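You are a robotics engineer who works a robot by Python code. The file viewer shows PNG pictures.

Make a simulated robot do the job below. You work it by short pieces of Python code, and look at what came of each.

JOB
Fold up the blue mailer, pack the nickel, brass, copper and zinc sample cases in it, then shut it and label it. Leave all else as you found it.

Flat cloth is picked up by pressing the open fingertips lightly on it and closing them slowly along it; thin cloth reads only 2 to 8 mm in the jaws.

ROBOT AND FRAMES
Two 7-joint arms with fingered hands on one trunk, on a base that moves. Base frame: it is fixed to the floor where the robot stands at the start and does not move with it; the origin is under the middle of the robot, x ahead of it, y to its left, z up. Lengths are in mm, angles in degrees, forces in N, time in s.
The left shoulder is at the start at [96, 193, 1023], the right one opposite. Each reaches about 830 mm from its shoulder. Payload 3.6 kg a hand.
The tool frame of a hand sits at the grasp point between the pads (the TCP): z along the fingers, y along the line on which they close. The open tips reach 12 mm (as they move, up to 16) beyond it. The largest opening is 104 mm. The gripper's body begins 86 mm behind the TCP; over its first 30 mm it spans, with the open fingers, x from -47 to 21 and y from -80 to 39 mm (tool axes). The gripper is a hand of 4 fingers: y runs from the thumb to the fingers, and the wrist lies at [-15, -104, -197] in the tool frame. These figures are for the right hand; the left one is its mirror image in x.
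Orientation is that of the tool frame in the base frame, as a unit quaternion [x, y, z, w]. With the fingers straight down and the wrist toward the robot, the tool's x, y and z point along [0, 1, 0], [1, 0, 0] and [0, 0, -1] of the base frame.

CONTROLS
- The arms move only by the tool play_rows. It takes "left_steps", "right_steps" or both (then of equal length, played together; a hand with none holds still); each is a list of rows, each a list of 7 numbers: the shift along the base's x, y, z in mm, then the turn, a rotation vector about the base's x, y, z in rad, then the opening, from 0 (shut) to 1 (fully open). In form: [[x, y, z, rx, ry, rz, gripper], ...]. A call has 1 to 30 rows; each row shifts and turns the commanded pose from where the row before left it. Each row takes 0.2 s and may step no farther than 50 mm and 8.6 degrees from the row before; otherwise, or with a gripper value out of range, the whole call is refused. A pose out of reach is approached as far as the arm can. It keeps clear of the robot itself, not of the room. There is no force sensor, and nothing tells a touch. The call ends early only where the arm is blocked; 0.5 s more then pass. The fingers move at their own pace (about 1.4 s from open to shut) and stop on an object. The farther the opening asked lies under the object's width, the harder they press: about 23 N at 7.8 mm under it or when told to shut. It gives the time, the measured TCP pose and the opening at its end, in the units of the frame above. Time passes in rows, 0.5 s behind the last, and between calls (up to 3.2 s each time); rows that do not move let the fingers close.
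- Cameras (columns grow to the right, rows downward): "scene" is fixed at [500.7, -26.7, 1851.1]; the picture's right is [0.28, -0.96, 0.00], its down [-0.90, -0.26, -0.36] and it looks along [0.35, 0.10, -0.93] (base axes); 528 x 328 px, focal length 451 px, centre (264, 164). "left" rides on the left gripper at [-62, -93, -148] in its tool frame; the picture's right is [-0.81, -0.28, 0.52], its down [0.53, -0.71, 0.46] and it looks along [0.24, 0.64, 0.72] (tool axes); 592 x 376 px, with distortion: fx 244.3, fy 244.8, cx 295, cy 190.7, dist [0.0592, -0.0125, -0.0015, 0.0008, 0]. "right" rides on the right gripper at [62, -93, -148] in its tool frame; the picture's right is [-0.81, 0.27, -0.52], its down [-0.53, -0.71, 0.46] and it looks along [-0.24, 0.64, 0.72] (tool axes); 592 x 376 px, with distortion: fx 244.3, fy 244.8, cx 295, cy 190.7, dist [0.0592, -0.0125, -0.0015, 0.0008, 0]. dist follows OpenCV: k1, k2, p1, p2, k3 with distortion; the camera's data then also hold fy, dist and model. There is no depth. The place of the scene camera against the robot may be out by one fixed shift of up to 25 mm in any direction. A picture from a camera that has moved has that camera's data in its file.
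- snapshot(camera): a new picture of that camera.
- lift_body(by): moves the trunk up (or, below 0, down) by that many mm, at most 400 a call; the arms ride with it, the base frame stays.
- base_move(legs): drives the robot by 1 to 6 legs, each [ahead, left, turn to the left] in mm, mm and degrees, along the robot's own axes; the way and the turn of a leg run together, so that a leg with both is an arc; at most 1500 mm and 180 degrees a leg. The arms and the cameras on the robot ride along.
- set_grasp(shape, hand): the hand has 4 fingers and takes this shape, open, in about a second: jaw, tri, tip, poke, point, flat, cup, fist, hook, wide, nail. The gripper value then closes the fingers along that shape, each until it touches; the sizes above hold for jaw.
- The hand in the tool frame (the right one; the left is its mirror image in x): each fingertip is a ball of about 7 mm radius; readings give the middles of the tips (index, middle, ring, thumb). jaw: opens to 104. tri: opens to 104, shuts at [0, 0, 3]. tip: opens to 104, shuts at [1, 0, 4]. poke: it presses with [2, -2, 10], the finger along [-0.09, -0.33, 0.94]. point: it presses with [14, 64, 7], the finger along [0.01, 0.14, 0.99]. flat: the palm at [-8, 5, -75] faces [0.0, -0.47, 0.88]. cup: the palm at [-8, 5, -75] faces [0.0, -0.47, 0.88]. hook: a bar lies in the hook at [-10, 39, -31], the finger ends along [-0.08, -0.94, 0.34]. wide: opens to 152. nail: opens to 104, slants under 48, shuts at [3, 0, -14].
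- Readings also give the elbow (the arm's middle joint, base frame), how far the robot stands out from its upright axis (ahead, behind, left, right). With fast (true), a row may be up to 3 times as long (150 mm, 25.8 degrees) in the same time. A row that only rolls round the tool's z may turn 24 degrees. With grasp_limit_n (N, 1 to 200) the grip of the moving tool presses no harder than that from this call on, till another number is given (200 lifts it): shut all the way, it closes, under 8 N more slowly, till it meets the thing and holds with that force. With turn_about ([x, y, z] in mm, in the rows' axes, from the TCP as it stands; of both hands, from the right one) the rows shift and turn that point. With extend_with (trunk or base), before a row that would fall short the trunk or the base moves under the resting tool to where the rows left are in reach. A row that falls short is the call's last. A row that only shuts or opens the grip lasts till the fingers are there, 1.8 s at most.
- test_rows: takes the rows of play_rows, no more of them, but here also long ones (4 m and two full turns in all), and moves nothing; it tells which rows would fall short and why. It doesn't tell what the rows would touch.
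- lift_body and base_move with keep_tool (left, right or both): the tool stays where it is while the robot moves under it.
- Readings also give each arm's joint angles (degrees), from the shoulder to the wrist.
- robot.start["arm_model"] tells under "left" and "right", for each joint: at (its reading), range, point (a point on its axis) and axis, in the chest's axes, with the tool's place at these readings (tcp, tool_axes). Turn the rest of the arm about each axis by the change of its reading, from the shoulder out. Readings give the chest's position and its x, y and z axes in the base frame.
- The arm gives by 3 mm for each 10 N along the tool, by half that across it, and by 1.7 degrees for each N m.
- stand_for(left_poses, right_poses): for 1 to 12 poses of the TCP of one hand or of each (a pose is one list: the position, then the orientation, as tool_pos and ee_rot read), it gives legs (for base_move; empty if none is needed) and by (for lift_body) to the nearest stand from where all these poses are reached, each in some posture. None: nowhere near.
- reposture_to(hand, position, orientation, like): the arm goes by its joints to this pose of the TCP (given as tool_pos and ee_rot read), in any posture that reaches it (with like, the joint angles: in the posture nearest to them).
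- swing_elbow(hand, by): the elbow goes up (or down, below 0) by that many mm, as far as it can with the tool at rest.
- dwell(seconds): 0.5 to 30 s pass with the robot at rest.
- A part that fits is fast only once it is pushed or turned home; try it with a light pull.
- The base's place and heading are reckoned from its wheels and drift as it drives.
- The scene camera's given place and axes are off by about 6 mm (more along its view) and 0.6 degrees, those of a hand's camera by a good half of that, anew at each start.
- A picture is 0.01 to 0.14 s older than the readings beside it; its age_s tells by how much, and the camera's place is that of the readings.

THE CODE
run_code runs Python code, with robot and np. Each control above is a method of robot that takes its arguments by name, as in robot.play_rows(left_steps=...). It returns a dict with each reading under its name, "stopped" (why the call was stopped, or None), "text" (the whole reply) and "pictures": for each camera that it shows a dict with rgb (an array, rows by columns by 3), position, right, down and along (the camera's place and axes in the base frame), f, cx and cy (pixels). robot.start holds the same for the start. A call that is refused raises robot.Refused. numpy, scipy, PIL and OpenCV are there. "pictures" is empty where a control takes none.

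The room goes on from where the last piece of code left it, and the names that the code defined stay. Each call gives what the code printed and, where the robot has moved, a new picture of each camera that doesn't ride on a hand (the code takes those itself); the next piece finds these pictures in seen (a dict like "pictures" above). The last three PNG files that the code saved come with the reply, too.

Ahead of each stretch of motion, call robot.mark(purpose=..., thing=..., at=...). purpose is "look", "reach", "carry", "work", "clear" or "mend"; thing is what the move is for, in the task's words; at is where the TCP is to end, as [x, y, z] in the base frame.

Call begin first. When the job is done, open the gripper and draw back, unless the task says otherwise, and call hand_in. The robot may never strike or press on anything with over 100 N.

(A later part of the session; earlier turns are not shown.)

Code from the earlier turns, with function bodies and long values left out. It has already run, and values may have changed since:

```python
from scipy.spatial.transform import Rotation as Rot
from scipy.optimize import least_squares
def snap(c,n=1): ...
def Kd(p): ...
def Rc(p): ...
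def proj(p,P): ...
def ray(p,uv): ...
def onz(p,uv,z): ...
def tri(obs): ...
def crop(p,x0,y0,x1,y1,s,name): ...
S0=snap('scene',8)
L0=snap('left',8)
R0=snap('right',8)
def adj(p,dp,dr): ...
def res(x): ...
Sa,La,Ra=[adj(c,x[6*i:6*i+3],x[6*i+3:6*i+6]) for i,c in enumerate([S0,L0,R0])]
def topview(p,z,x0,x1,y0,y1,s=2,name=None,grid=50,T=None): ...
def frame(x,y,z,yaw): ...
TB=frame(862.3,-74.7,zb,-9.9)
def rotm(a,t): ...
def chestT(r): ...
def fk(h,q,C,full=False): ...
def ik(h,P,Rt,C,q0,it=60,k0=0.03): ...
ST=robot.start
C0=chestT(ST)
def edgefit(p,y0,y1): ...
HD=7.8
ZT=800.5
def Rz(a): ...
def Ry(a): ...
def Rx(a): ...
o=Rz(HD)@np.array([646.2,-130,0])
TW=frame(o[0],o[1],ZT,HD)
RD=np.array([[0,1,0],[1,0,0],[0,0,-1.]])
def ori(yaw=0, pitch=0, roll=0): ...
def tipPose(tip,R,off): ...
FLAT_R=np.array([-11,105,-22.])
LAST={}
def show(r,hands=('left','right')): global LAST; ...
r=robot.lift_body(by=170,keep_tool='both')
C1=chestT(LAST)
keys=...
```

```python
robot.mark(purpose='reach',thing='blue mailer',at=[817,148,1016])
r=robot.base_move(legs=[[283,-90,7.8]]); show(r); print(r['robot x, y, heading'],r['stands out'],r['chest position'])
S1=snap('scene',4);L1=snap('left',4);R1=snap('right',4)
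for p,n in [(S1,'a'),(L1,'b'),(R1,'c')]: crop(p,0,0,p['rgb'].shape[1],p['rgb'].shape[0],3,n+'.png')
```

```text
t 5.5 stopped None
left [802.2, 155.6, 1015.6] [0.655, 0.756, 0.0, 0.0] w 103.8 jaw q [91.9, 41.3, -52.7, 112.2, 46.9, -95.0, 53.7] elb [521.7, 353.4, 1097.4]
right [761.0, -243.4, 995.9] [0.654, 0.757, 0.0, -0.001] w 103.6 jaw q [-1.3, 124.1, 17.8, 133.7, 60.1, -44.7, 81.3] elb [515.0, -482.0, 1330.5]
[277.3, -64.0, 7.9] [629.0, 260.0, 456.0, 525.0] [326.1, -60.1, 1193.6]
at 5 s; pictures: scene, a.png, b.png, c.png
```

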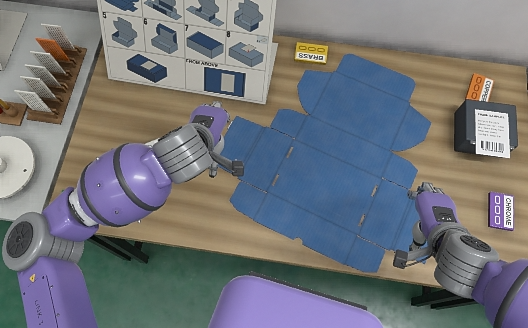

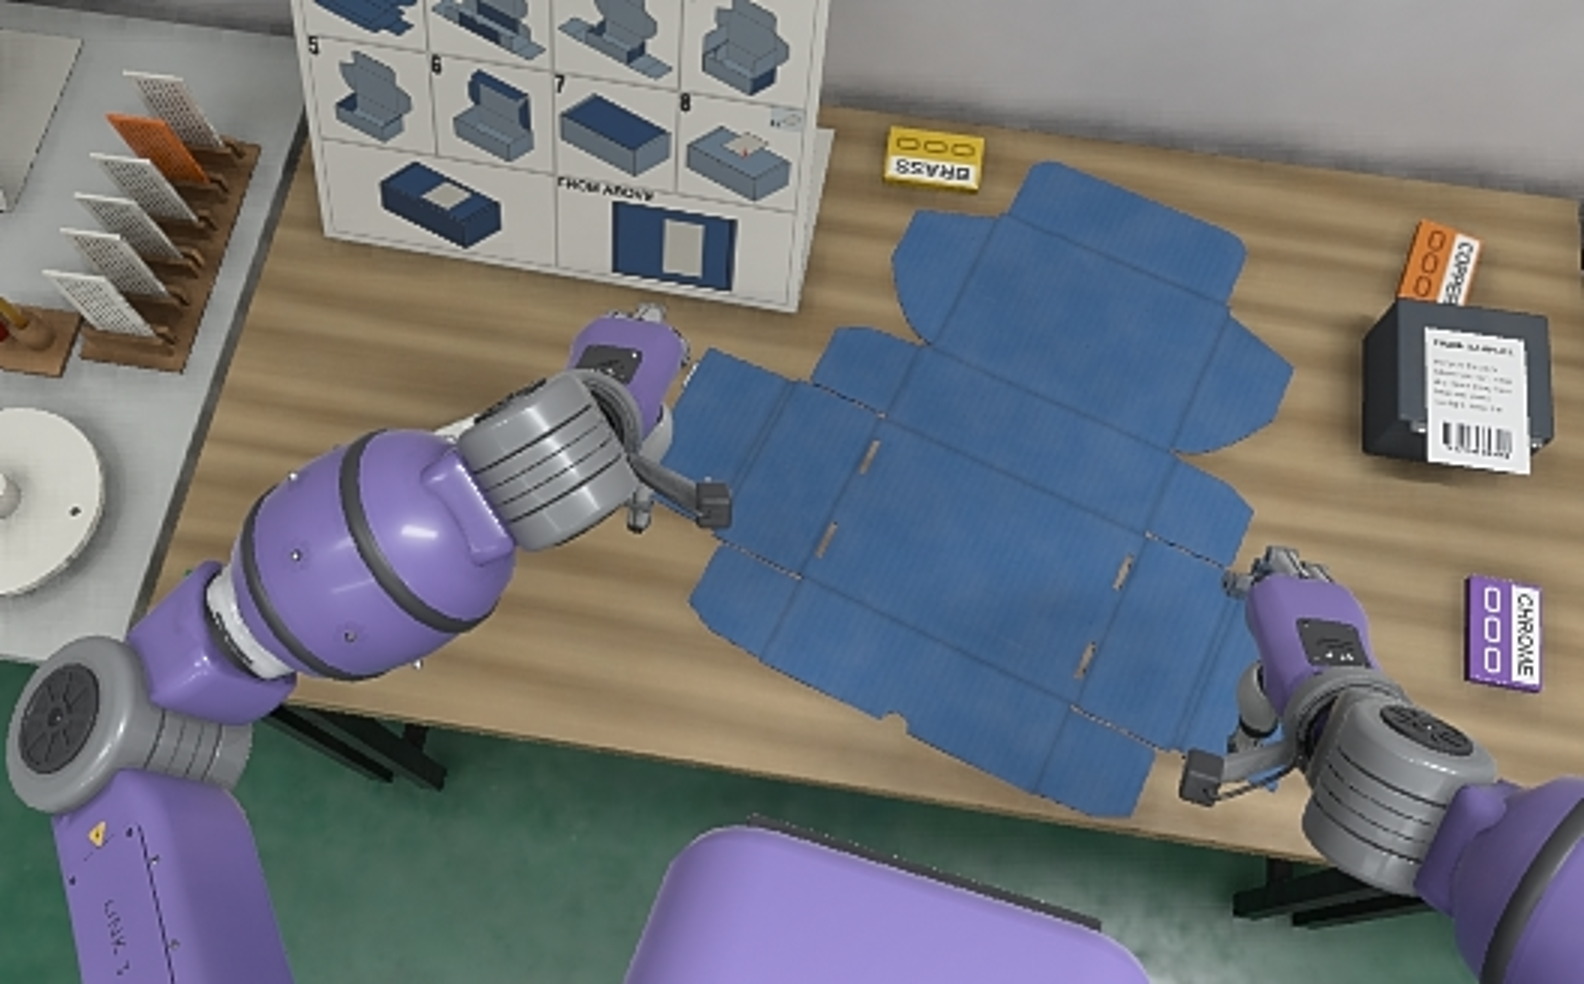

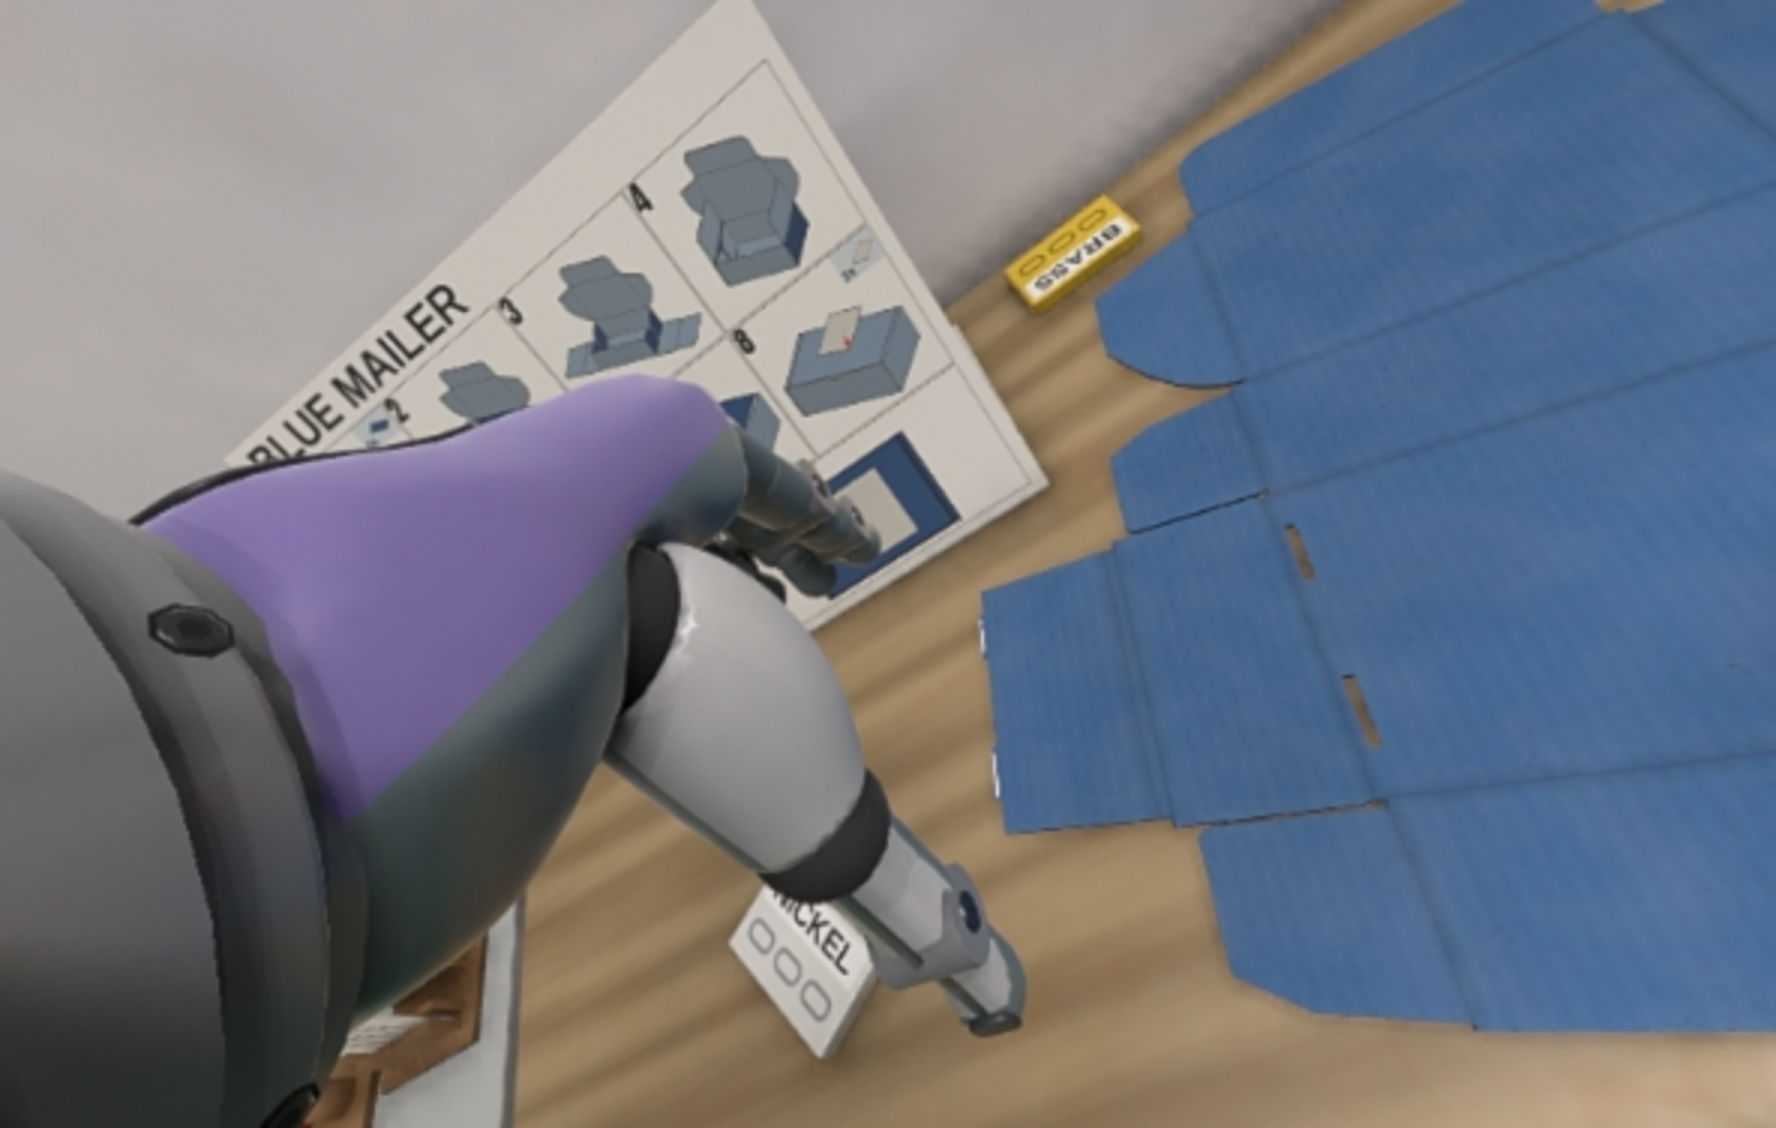

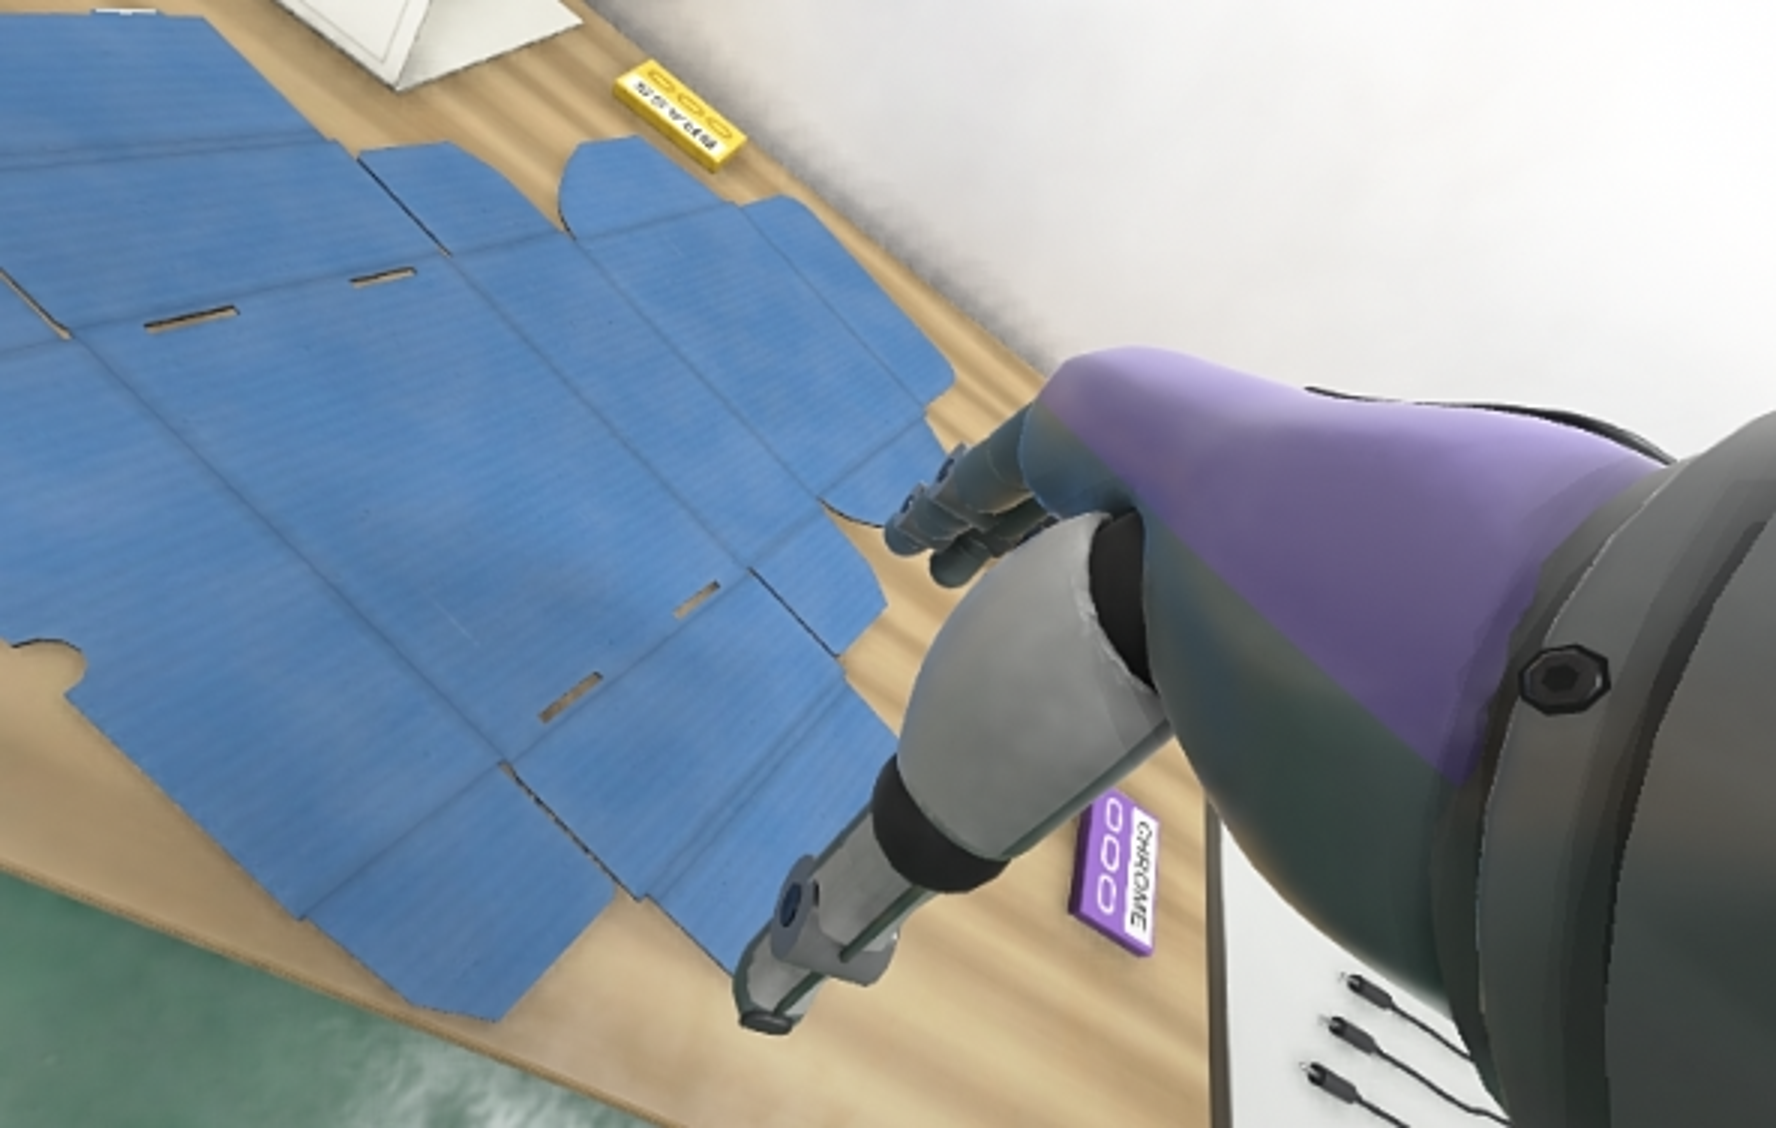

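```python
from scipy.ndimage import map_coordinates
def toolT(r,h):
    T=np.eye(4); T[:3,:3]=Rot.from_quat(r[h+'_ee_rot']).as_matrix(); T[:3,3]=r[h+'_tool_pos']; return T
def camadj(p,dp,dr):
    # dp, dr in the camera's own axes
    M=Rc(p).T; return adj(p,M@np.array(dp),M@np.array(dr))
def movecam(p,T):
    q=dict(p); q['position']=T[:3,:3]@np.array(p['position'])+T[:3,3]
    for k in ['right','down','along']: q[k]=T[:3,:3]@np.array(p[k])
    return q
# straight outline edges of the left half (u,v), outward normal on the listed side
E=[((-155,13),(-155,115)),((-153,119),(-149.5,163)),((-149,166),(-138,187)),((-135,189),(-84,189)),((-75,201),(-71.5,278)),((-68,279.5),(-58,279.5)),((-22,279.5),(22,279.5)),((58,279.5),(68,279.5)),((71.5,278),(75,201)),
((84,189),(135,189)),((138,187),(149,166)),((149.5,163),(152,135)),((224,177),(273,177)),((276,175),(298,112)),((309,104),(358,104)),((377,82),(377,0)),
((27,115.2),(55,115.2)),((55,109.8),(27,109.8)),((-55,115.2),(-27,115.2)),((-27,109.8),(-55,109.8))]
E=E[:16]
samp=[]
for k,(a,b) in enumerate(E):
    a=np.array(a,float);b=np.array(b,float);L=np.linalg.norm(b-a);t=(b-a)/L;n=np.array([-t[1],t[0]])
    for s_ in np.linspace(2,L-2,max(2,int(L/7))):
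        for sg in (1,-1): samp.append((k,*((a+t*s_)*[1,sg]),*(n*[1,sg])))
samp=np.array(samp)
def blue(p):
    f=p['rgb'].astype(float); return f[...,2]-f[...,0]
def model_pts(x):
    T=frame(x[0],x[1],x[2],x[3]); off=x[25:41][samp[:,0].astype(int)]
    P=np.c_[samp[:,1:3]+samp[:,3:5]*off[:,None],np.zeros(len(samp))]
    return P@T[:3,:3].T+T[:3,3], np.c_[samp[:,3:5],np.zeros(len(samp))]@T[:3,:3].T
def cams_of(x):
    # world = the present odometry frame; the first two hand views get an odometry shift
    D=frame(x[22],x[23],0,x[24])
    return [adj(S0,x[4:7],x[7:10]),movecam(camadj(L0,x[10:13],x[13:16]),D),movecam(camadj(R0,x[16:19],x[19:22]),D),camadj(L1,x[10:13],x[13:16]),camadj(R1,x[16:19],x[19:22])]
x=np.zeros(41); x[:4]=[862.3,-74.7,802.3,-9.9]; x[4:10]=[-7,-2.2,-11,-0.14,0.32,0.27]
for h,c,ca,i in [('l',L0,La,10),('r',R0,Ra,16)]:
    M=Rc(c); x[i:i+3]=M@(ca['position']-c['position']); x[i+3:i+6]=M@np.degrees(Rot.from_matrix(Rc(ca).T@Rc(c)).as_rotvec())
BL=[blue(c) for c in [S0,L0,R0,L1,R1]]
for it,rng in enumerate([10,7,5,4]):
    P,N=model_pts(x); obs=[]
    for ci,c in enumerate(cams_of(x)):
        ts=np.linspace(-rng,rng,41); Q=P[:,None,:]+N[:,None,:]*ts[None,:,None]
        uv=proj(c,Q.reshape(-1,3)).reshape(len(P),41,2); H,Wd=BL[ci].shape
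        ok=np.all(np.isfinite(uv),axis=(1,2)); uv=np.nan_to_num(uv)
        ok&=np.all((uv[...,0]>2)&(uv[...,0]<Wd-2)&(uv[...,1]>2)&(uv[...,1]<H-2),axis=1)
        b=map_coordinates(BL[ci],[uv[...,1]-.5,uv[...,0]-.5],order=1)
        ok&=(b[:,0]>35)&(b[:,-1]<-22)
        idx=np.where(ok)[0]; m=[];nn=[]
        for j in idx:
            th=(b[j,0]+b[j,-1])/2; k=np.argmax(b[j]<th); f=(b[j,k-1]-th)/(b[j,k-1]-b[j,k]); m.append(uv[j,k-1]*(1-f)+uv[j,k]*f)
            tt=proj(c,[P[j]+np.cross([0,0,1],N[j])])[0]-uv[j,20]; tt/=np.linalg.norm(tt); nn.append([-tt[1],tt[0]])
        obs.append((idx,np.array(m).reshape(-1,2),np.array(nn).reshape(-1,2)))
    def res(x):
        P,N=model_pts(x); r=[]
        for c,(idx,m,nn) in zip(cams_of(x),obs): r.append(((proj(c,P[idx])-m)*nn).sum(1)/0.7)
        r+=[x[4:7]/14,x[7:10]/0.4,x[10:13]/2.2,x[13:16]/0.25,x[16:19]/2.2,x[19:22]/0.25,x[22:24]/5,x[24:25]/0.4,x[25:]/5]
        return np.concatenate(r)
    s=least_squares(res,x,loss='soft_l1'); x=s.x
    print([len(o[0]) for o in obs],s.cost,np.std(s.fun[:-40])*0.7)
print(np.round(x[:4],2).tolist()); print(np.round(x[4:22].reshape(3,6),2).tolist(),np.round(x[22:25],2).tolist()); print(x[25:])
print(np.sqrt(np.diag(np.linalg.inv(s.jac.T@s.jac)))[:25])
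XC=x.copy()
```

```text
[217, 137, 152, 107, 135] 29.202538369227877 0.2267920919825274
[220, 139, 152, 112, 135] 17.636143227459065 0.12969943981529394
[220, 122, 138, 113, 142] 14.761882106959508 0.11578834159091114
[219, 110, 111, 113, 143] 11.95140422197664 0.10105291413539905
[855.85, -70.71, 804.58, -9.86]
[[-15.37, -1.91, -14.0, -0.02, 0.16, 0.39], [-4.16, 0.64, -0.38, 0.1, -0.06, 0.14], [1.49, 1.3, 1.46, 0.28, 0.14, 0.12]] [-4.52, 2.26, 0.05]
[-0.7 -0.7 -1.4 -1.2 -0.4 -1.2 -1.  -1.  -0.5 -0.9 -1.  -0.6 -1.3 -0.9 -1.3 -0.2]
[2.9 2.5 2.7 0.2 3.6 4.6 5.  0.2 0.2 0.2 2.9 1.9 1.8 0.1 0.1 0.2 2.1 2.4 2.  0.1 0.1 0.1 1.7 1.4 0.1]
at 5 s; pictures: none, as the robot has not moved
```

```python
from scipy.interpolate import PchipInterpolator, CubicHermiteSpline
from scipy.spatial.transform import Slerp
def cal(p,c):
    if c=='scene': return adj(p,XC[4:7],XC[7:10])
    i=10 if c=='left' else 16
    return camadj(p,XC[i:i+3],XC[i+3:i+6])
zb=XC[2]
cs=cams_of(XC)
def edgefit(p,y0,y1,x00=646):
    im=topview(p,zb-1.8,600,760,y0,y1,2,grid=0).astype(float); g=im[...,0]; out=[]
    for c in range(10,im.shape[1]-10,20):
        col=g[:,c-5:c+5].mean(1); y=y1-c/2; xe=x00-y*0.137; r0=int((760-xe)*2)
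        seg=col[r0-12:r0+12]; dd=-np.gradient(seg); k=np.argmax(dd); out.append((y,760-(r0-12+k)/2))
    out=np.array(out); a=np.polyfit(out[:,0],out[:,1],1); return np.round([np.degrees(np.arctan(-a[0])),a[1],np.std(out[:,1]-np.polyval(a,out[:,0]))],2).tolist()
print(edgefit(cs[0],-550,150),edgefit(cs[1],-180,200),edgefit(cs[2],-180,130))
HD=7.85; ZT=zb-1.8
TW=frame(646.5+38*0.138,-38,ZT,HD); TWi=np.linalg.inv(TW)
print('box in W',TWi@np.r_[XC[:3],1],XC[3]-HD,'robot',TWi@np.r_[LAST['robot x, y, heading'][:2],0,1])
def measW(r,h):
    T=TWi@toolT(r,h); return T[:3,3].copy(),T[:3,:3].copy()
CMD={h:[*measW(LAST,h),1.0] for h in ['left','right']}
def spline(start,wps):
    # wps: (P,R,g,n) in the table frame; a smooth path that starts and ends at rest
    ts=np.r_[0,np.cumsum([w[3] for w in wps])]; Ps=np.array([start[0]]+[w[0] for w in wps],float)
    Rs=[start[1]]+[w[1] for w in wps]; gs=np.array([start[2]]+[w[2] for w in wps],float)
    Rm=Rot.from_matrix(np.array(Rs)).mean().as_matrix()
    rv=np.array([Rot.from_matrix(R@Rm.T).as_rotvec() for R in Rs]); Y=np.c_[Ps,rv]
    d=PchipInterpolator(ts,Y).derivative()(ts); d[0]*=0.35; d[-1]*=0.35
    sp=CubicHermiteSpline(ts,Y,d); out=[]
    for t in range(1,int(ts[-1])+1):
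        y=sp(t); out.append((y[:3],Rot.from_rotvec(y[3:]).as_matrix()@Rm,float(np.interp(t,ts,gs))))
    return out
def torows(start,poses):
    rows=[];P,R=start[0],start[1];M=TW[:3,:3]
    for p,r,g in poses:
        rows.append([*(M@(p-P)),*(M@Rot.from_matrix(r@R.T).as_rotvec()),float(np.clip(g,0,1))]); P,R=p,r
    return [[float(v) for v in row] for row in rows]
def prep(left,right):
    n=max(len(left or []),len(right or [])); ps={}
    for h,p in [('left',left),('right',right)]:
        if p: ps[h]=list(p)+[p[-1]]*(n-len(p))
    rows={h:torows(CMD[h],p) for h,p in ps.items()}
    for h,rw in rows.items():
        a=np.array(rw); s_=np.linalg.norm(a[:,:3],axis=1).max(); t_=np.degrees(np.linalg.norm(a[:,3:6],axis=1)).max()
        assert s_<=50 and t_<=8.6,(h,s_,t_)
    return ps,rows,n
def test(left=None,right=None):
    ps,rows,n=prep(left,right)
    print(robot.test_rows(**{h+'_steps':rw[:30] for h,rw in rows.items()})['text'])
def report(r,hands=('left','right')):
    global LAST; LAST=r
    print('t',r['clock'],'stopped:',r['stopped'],'chest',r['chest position'])
    for h in hands:
        P,R=measW(r,h); e=np.degrees(Rot.from_matrix(R@CMD[h][1].T).as_rotvec())
        print(h,'W',P,'err',P-CMD[h][0],e,'w',r[h+'_gripper_width'],'q',r[h+'_joint angles'],'\n   tips',r[h+'_fingertips'])
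def play(left=None,right=None,**kw):
    ps,rows,n=prep(left,right)
    for i in range(0,n,30):
        r=robot.play_rows(**{h+'_steps':rw[i:i+30] for h,rw in rows.items()},**kw)
        for h in ps: CMD[h]=list(ps[h][min(i+29,n-1)])
        if r['stopped']: print(r['text'][:600]); break
    report(r,tuple(ps)); return r
def go(h,*wps): return spline(CMD[h],wps)
def mark(purpose,thing,P): robot.mark(purpose=purpose,thing=thing,at=[float(v) for v in (TW@np.r_[P,1])[:3]])
def camW(c,n=2): return movecam(cal(snap(c,n),c),TWi)
print(CMD)
B0=TWi@frame(XC[0],XC[1],XC[2],XC[3])
def inB(T,p): return T[:3,:3]@np.array(p,float)+T[:3,3]
Ph=inB(B0,[22,35,0]); Rh=ori(-92,-0.7)
pl=go('left',(Ph+[0,12,90],ori(-78,-0.7),1,13),(Ph+[0,0,36],Rh,1,5))
test(left=pl)
```

```text
[7.7, 648.41, 1.58] [7.93, 647.96, 0.23] [8.09, 646.07, 0.58]
box in W [197.7 -60.3   1.8   1. ] -17.708626898545525 robot [-374.5   25.4 -802.8    1. ]
{'left': [array([175.5, 171.2, 212.8]), array([[-0.,  1.,  0.],
       [ 1.,  0.,  0.],
       [ 0.,  0., -1.]]), 1.0], 'right': [array([  80.2, -218.4,  193.1]), array([[-0.,  1., -0.],
       [ 1.,  0.,  0.],
       [ 0., -0., -1.]]), 1.0]}
every row is in reach
left fingertips at the last pose, as now bent (base frame): [[884.0, -97.0, 838.0], [901.0, -96.0, 837.0], [918.0, -96.0, 841.0], [878.0, 20.0, 840.0]]
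at 5 s; pictures: scene
```

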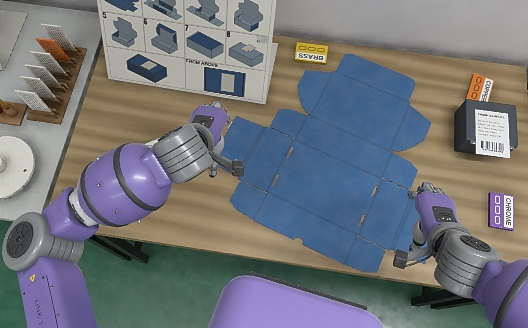

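```python
Rh=ori(-92,0.7)
mark('reach','blue mailer',Ph+[0,0,11])
r=play(left=go('left',(Ph+[0,12,90],ori(-78,0.7),1,13),(Ph+[0,0,30],Rh,1,5)))
r=robot.set_grasp(shape='flat',hand='right'); report(r,('right',))
S2=snap('scene',2);L2=snap('left',4);R2=snap('right',4)
for p,n in [(S2,'a'),(L2,'b'),(R2,'c')]: crop(p,0,0,p['rgb'].shape[1],p['rgb'].shape[0],3,n+'.png')
```

```text
t 9.4 stopped: None chest [325.9, -60.3, 1193.6]
left W [229.8 -33.5  33.1] err [0.5 0.1 1.3] [-0.2  0.1 -0. ] w 103.8 q [93.7, -3.2, -55.9, 27.9, 85.4, -71.5, -74.4] 
   tips [[-5.3, 58.0, 3.7], [11.0, 58.9, 4.4], [27.6, 59.5, -0.5], [0.3, -59.1, 2.6]]
t 10.3 stopped: None chest [325.8, -60.1, 1193.6]
right W [  80.1 -218.4  193.5] err [-0.1  0.   0.4] [-0.1 -0.1  0. ] w 0.1 q [-1.3, 124.1, 17.8, 133.7, 60.1, -44.7, 81.3] 
   tips [[12.2, 93.0, -20.7], [-9.7, 104.1, -17.3], [-31.0, 94.6, -21.6], [47.9, 51.4, -44.2]]
at 10 s; pictures: scene, a.png, b.png, c.png
```

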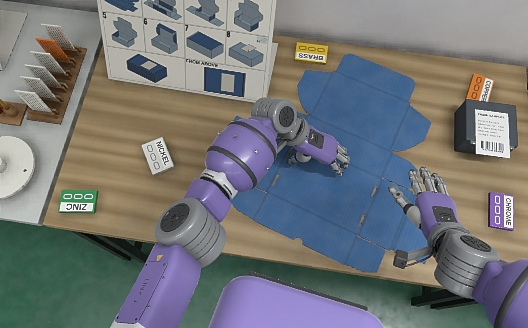

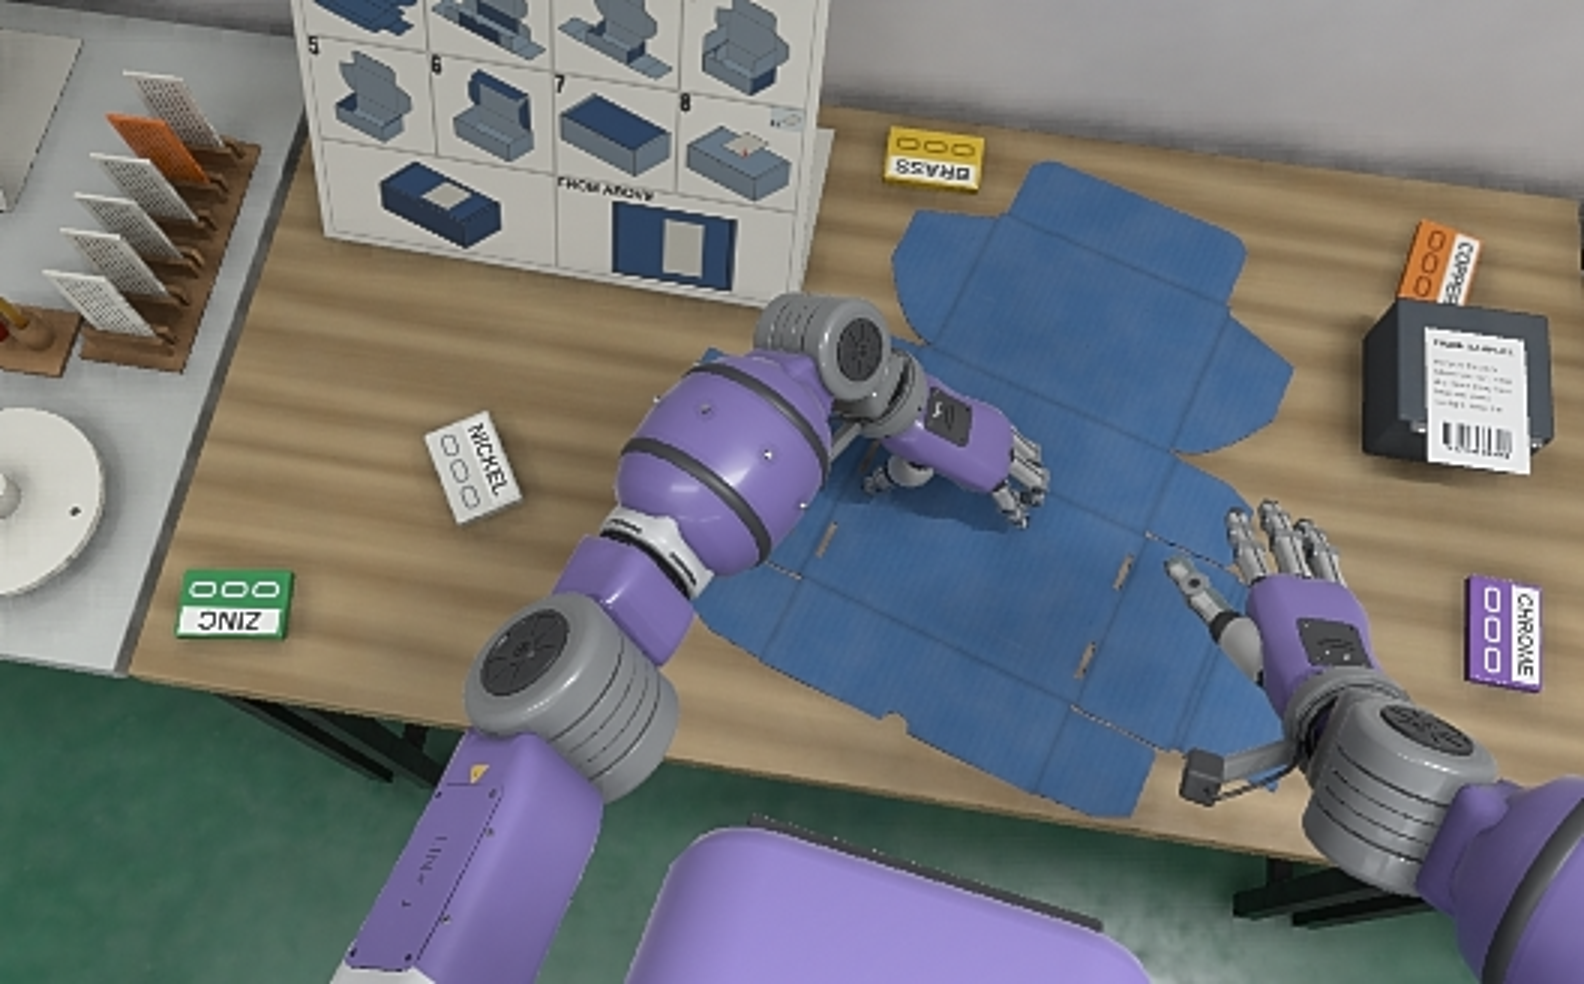

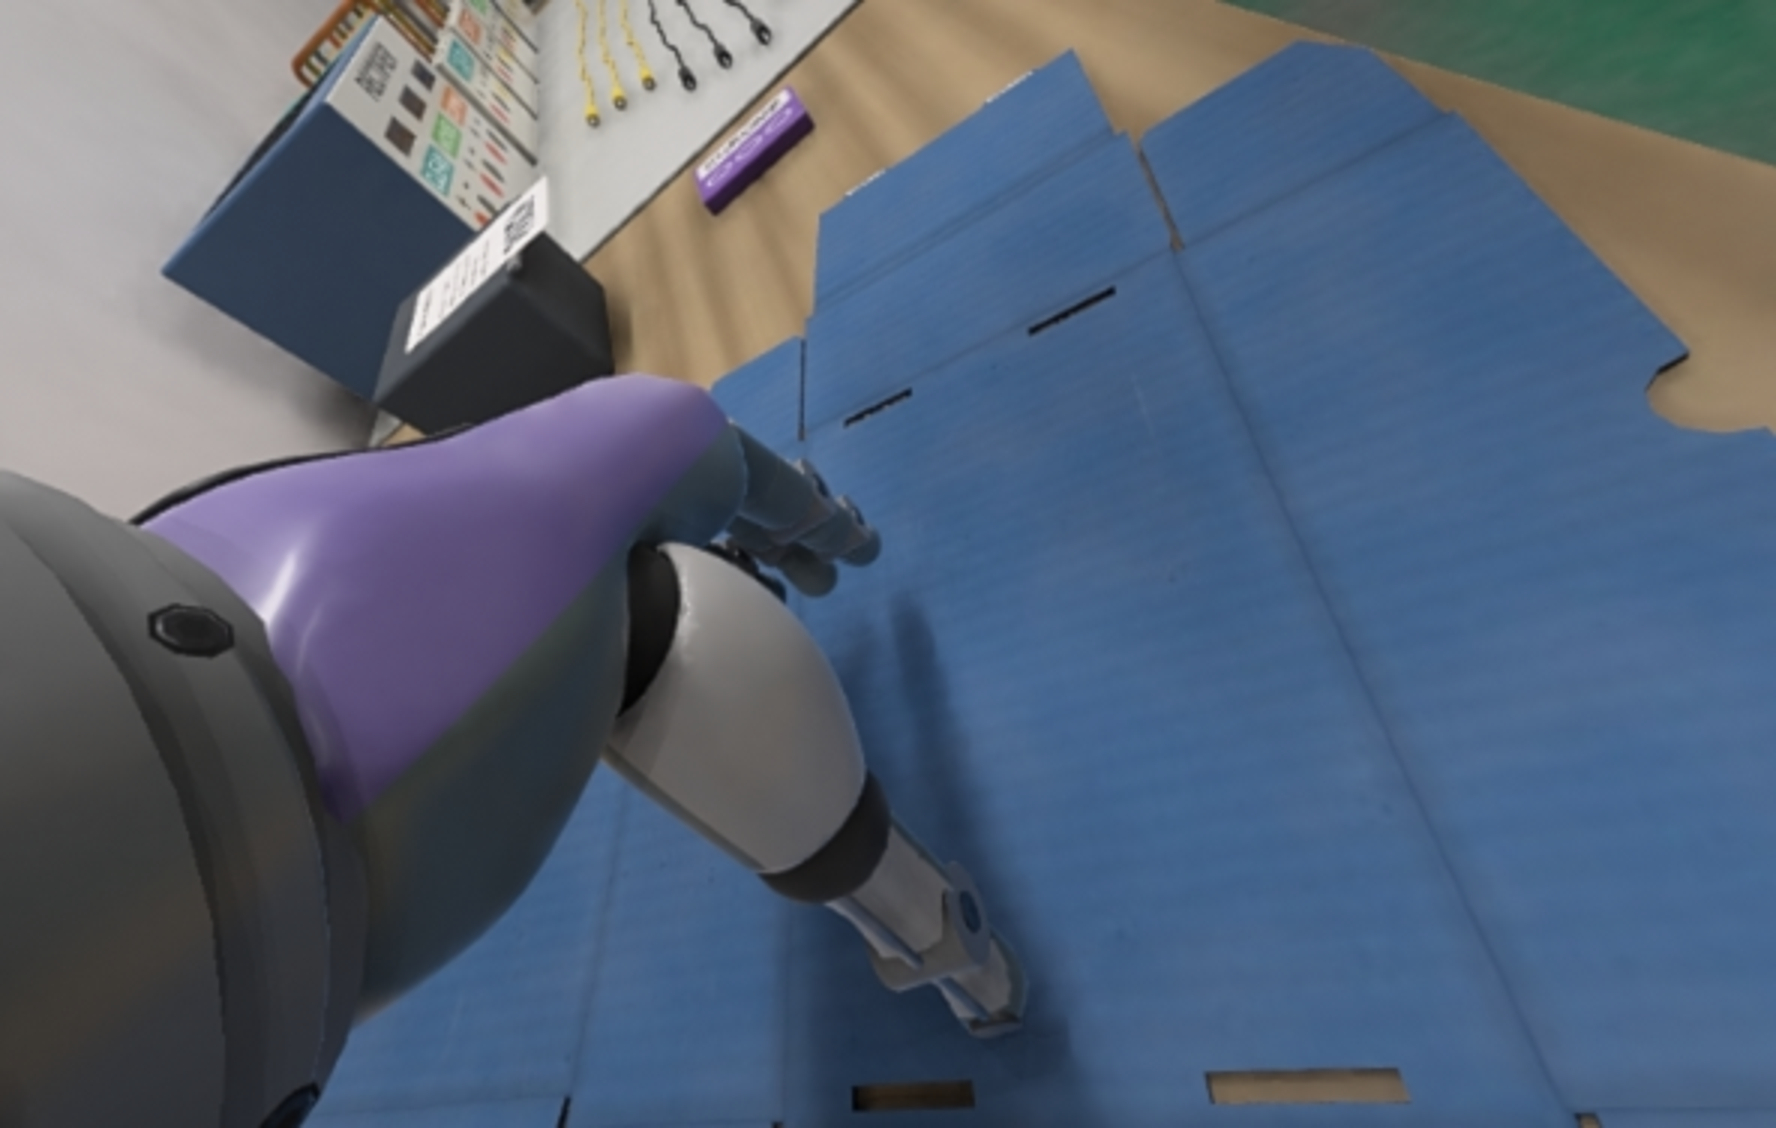

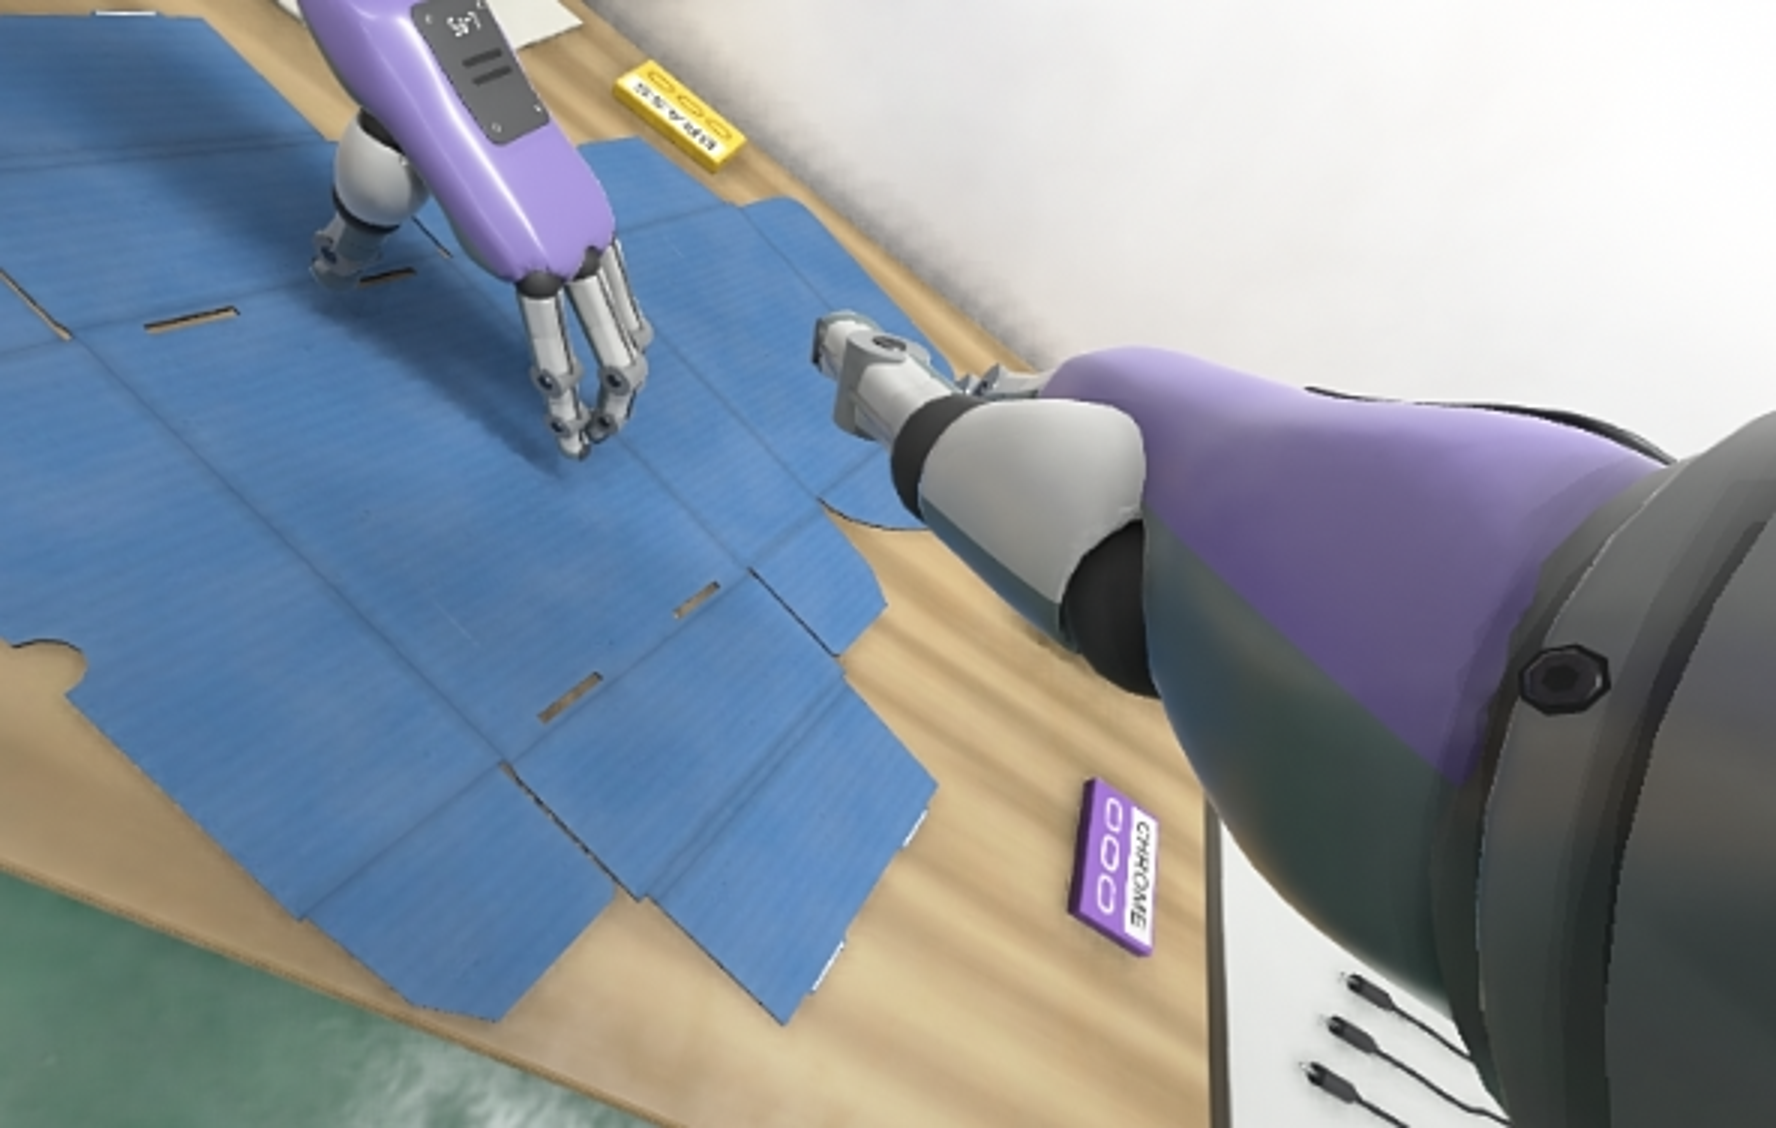

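```python
VIEWS=[('scene',S0,0),('left',L0,1),('right',R0,1),('left',L1,0),('right',R1,0),('left',L2,0),('right',R2,0)]
def camx(x,c,p,old=0):
    if c=='scene': return adj(p,x[4:7],x[7:10])
    i=10 if c=='left' else 16; q=camadj(p,x[i:i+3],x[i+3:i+6])
    return movecam(q,frame(x[22],x[23],0,x[24])) if old else q
def cams_of(x): return [camx(x,*v) for v in VIEWS]
TL=toolT(LAST,'left'); tipsL=np.array(LAST['left_fingertips'])@TL[:3,:3].T+TL[:3,3]
PTS=[('left',L2,tipsL[0],(862/3,545/3),1.0),('right',R2,tipsL[0],(574/3,444/3),1.0),('scene',S2,tipsL[0],(1018/3,517/3),1.5)]
BL=[blue(v[1]) for v in VIEWS]; x=XC.copy()
for it,rng in enumerate([7,5,4]):
    P,N=model_pts(x); obs=[]
    for ci,c in enumerate(cams_of(x)):
        ts=np.linspace(-rng,rng,41); Q=P[:,None,:]+N[:,None,:]*ts[None,:,None]
        uv=proj(c,Q.reshape(-1,3)).reshape(len(P),41,2); H,Wd=BL[ci].shape
        ok=np.all(np.isfinite(uv),axis=(1,2)); uv=np.nan_to_num(uv)
        ok&=np.all((uv[...,0]>2)&(uv[...,0]<Wd-2)&(uv[...,1]>2)&(uv[...,1]<H-2),axis=1)
        ok&=((P-c['position'])*N).sum(1)>-0.25*np.linalg.norm(P-c['position'],axis=1) if ci else True
        b=map_coordinates(BL[ci],[uv[...,1]-.5,uv[...,0]-.5],order=1)
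        ok&=(b[:,0]>35)&(b[:,-1]<-22)
        idx=np.where(ok)[0]; m=[];nn=[]
        for j in idx:
            th=(b[j,0]+b[j,-1])/2; k=np.argmax(b[j]<th); f=(b[j,k-1]-th)/(b[j,k-1]-b[j,k]); m.append(uv[j,k-1]*(1-f)+uv[j,k]*f)
            tt=proj(c,[P[j]+np.cross([0,0,1],N[j])])[0]-uv[j,20]; tt/=np.linalg.norm(tt); nn.append([-tt[1],tt[0]])
        obs.append((idx,np.array(m).reshape(-1,2),np.array(nn).reshape(-1,2)))
    def res(x):
        P,N=model_pts(x); r=[]
        for c,(idx,m,nn) in zip(cams_of(x),obs): r.append(((proj(c,P[idx])-m)*nn).sum(1)/0.7)
        for c,p,X,uv,sg in PTS: r.append((proj(camx(x,c,p),X)[0]-uv)/sg)
        r+=[x[4:7]/14,x[7:10]/0.4,x[10:13]/2.2,x[13:16]/0.25,x[16:19]/2.2,x[19:22]/0.25,x[22:24]/5,x[24:25]/0.4,x[25:]/5]
        return np.concatenate(r)
    s=least_squares(res,x,loss='soft_l1'); x=s.x
    print([len(o[0]) for o in obs],s.cost,np.std(s.fun[:-43])*0.7,s.fun[-43:-37])
print(np.round(x[:4],2).tolist()); print(np.round(x[4:22].reshape(3,6),2).tolist(),np.round(x[22:25],2).tolist()); print(x[25:])
print(np.sqrt(np.diag(np.linalg.inv(s.jac.T@s.jac)))[:25])
XC=x.copy()
crop(R2,150,70,250,170,12,'a.png')
```

```text
[220, 84, 104, 112, 129, 58, 121] 24.435875042914592 0.1345537172431391 [-1.2  2.8 -1.2 -0.9 -0.2  0.3]
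[220, 66, 92, 113, 134, 63, 126] 19.509633034328687 0.10397110251067114 [-1.2  2.9 -1.3 -0.7 -0.2  0.4]
[220, 54, 64, 113, 136, 65, 126] 17.311422427503405 0.09320715702595861 [-1.3  2.9 -1.2 -0.6 -0.1  0.4]
[857.98, -73.84, 803.82, -9.69]
[[-14.85, -5.59, -13.73, -0.05, 0.11, 0.55], [-1.87, -1.6, -0.49, 0.02, -0.1, -0.03], [4.84, 3.03, 3.82, 0.42, 0.09, 0.0]] [-4.79, 1.83, 0.04]
[-0.4 -0.4 -0.9 -0.8 -0.2 -0.9 -0.7 -0.6 -0.6 -0.6 -0.8 -0.4 -1.  -0.5 -1.   0.5]
[1.8 0.6 1.7 0.2 3.1 4.1 3.3 0.2 0.2 0.2 1.  1.  1.3 0.1 0.1 0.1 1.2 1.1 1.5 0.1 0.1 0.1 0.8 1.4 0.1]
at 10 s; pictures: a.png
```

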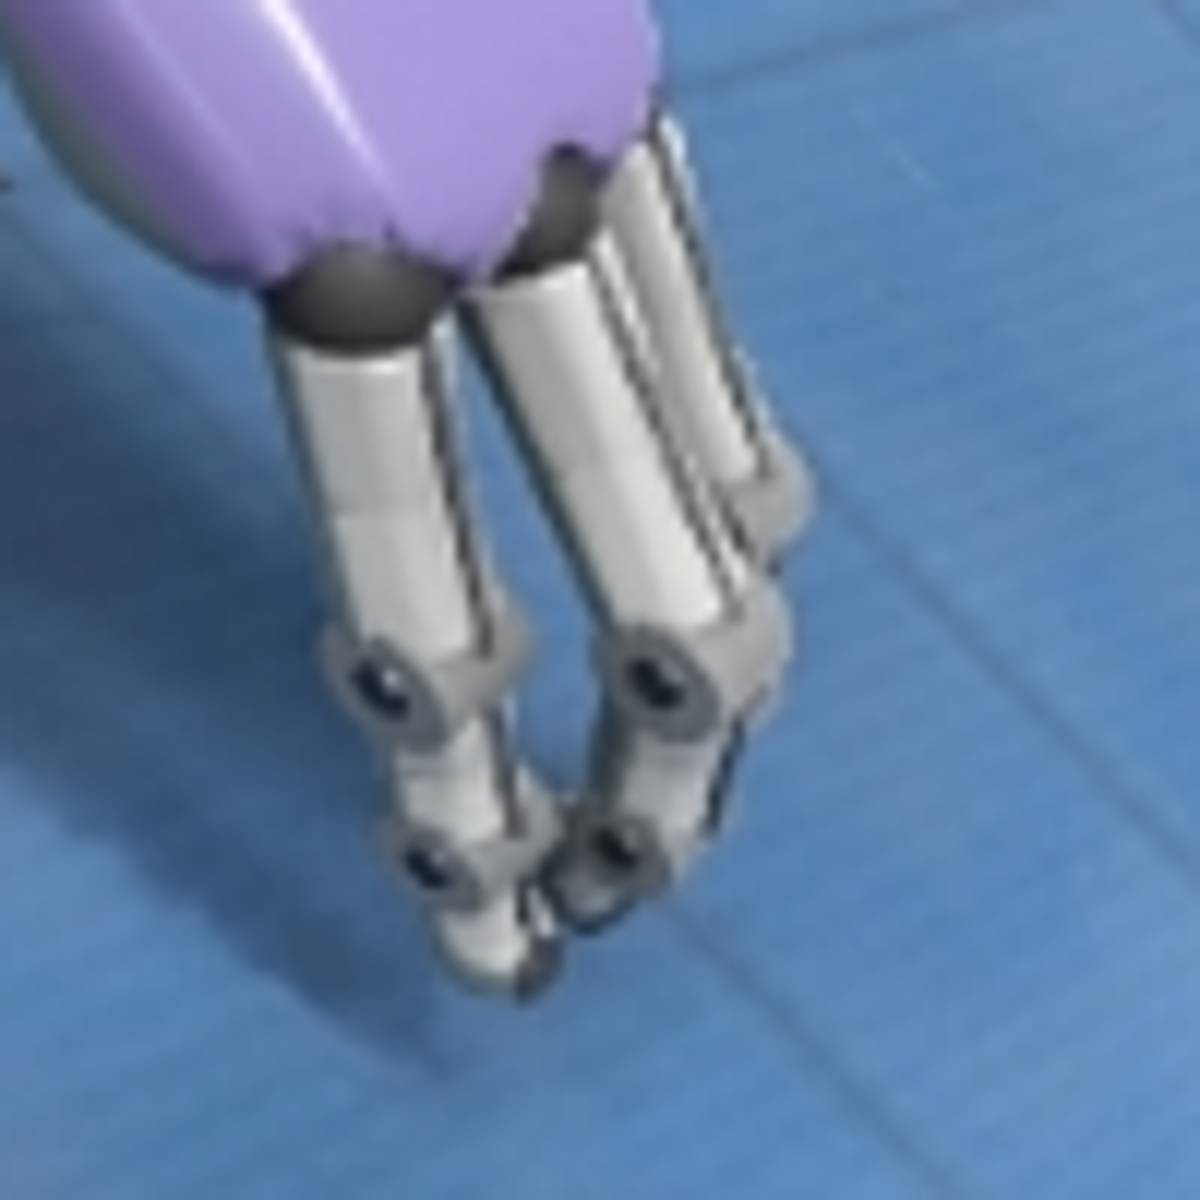

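```python
mark('work','blue mailer',Ph+[0,0,11])
Pc=np.array([Ph[0],Ph[1],8.5])
r=play(left=go('left',(Pc+[0,0,6],Rh,1,2),(Pc,Rh,1,2)))
L3=snap('left',2);R3=snap('right',2)
crop(R3,80,40,260,180,8,'a.png');crop(L3,240,140,400,376,5,'b.png')
```

```text
t 11.5 stopped: None chest [325.6, -59.9, 1194.1]
left W [229.8 -34.   10.9] err [ 0.4 -0.4  2.4] [-0.3 -0.1 -0.1] w 103.5 q [96.1, -7.0, -67.0, 15.9, 98.9, -67.6, -82.5] 
   tips [[-5.3, 58.0, 3.7], [11.0, 58.9, 4.4], [27.6, 59.5, -0.5], [0.3, -59.1, 2.6]]
at 12 s; pictures: scene, a.png, b.png
```

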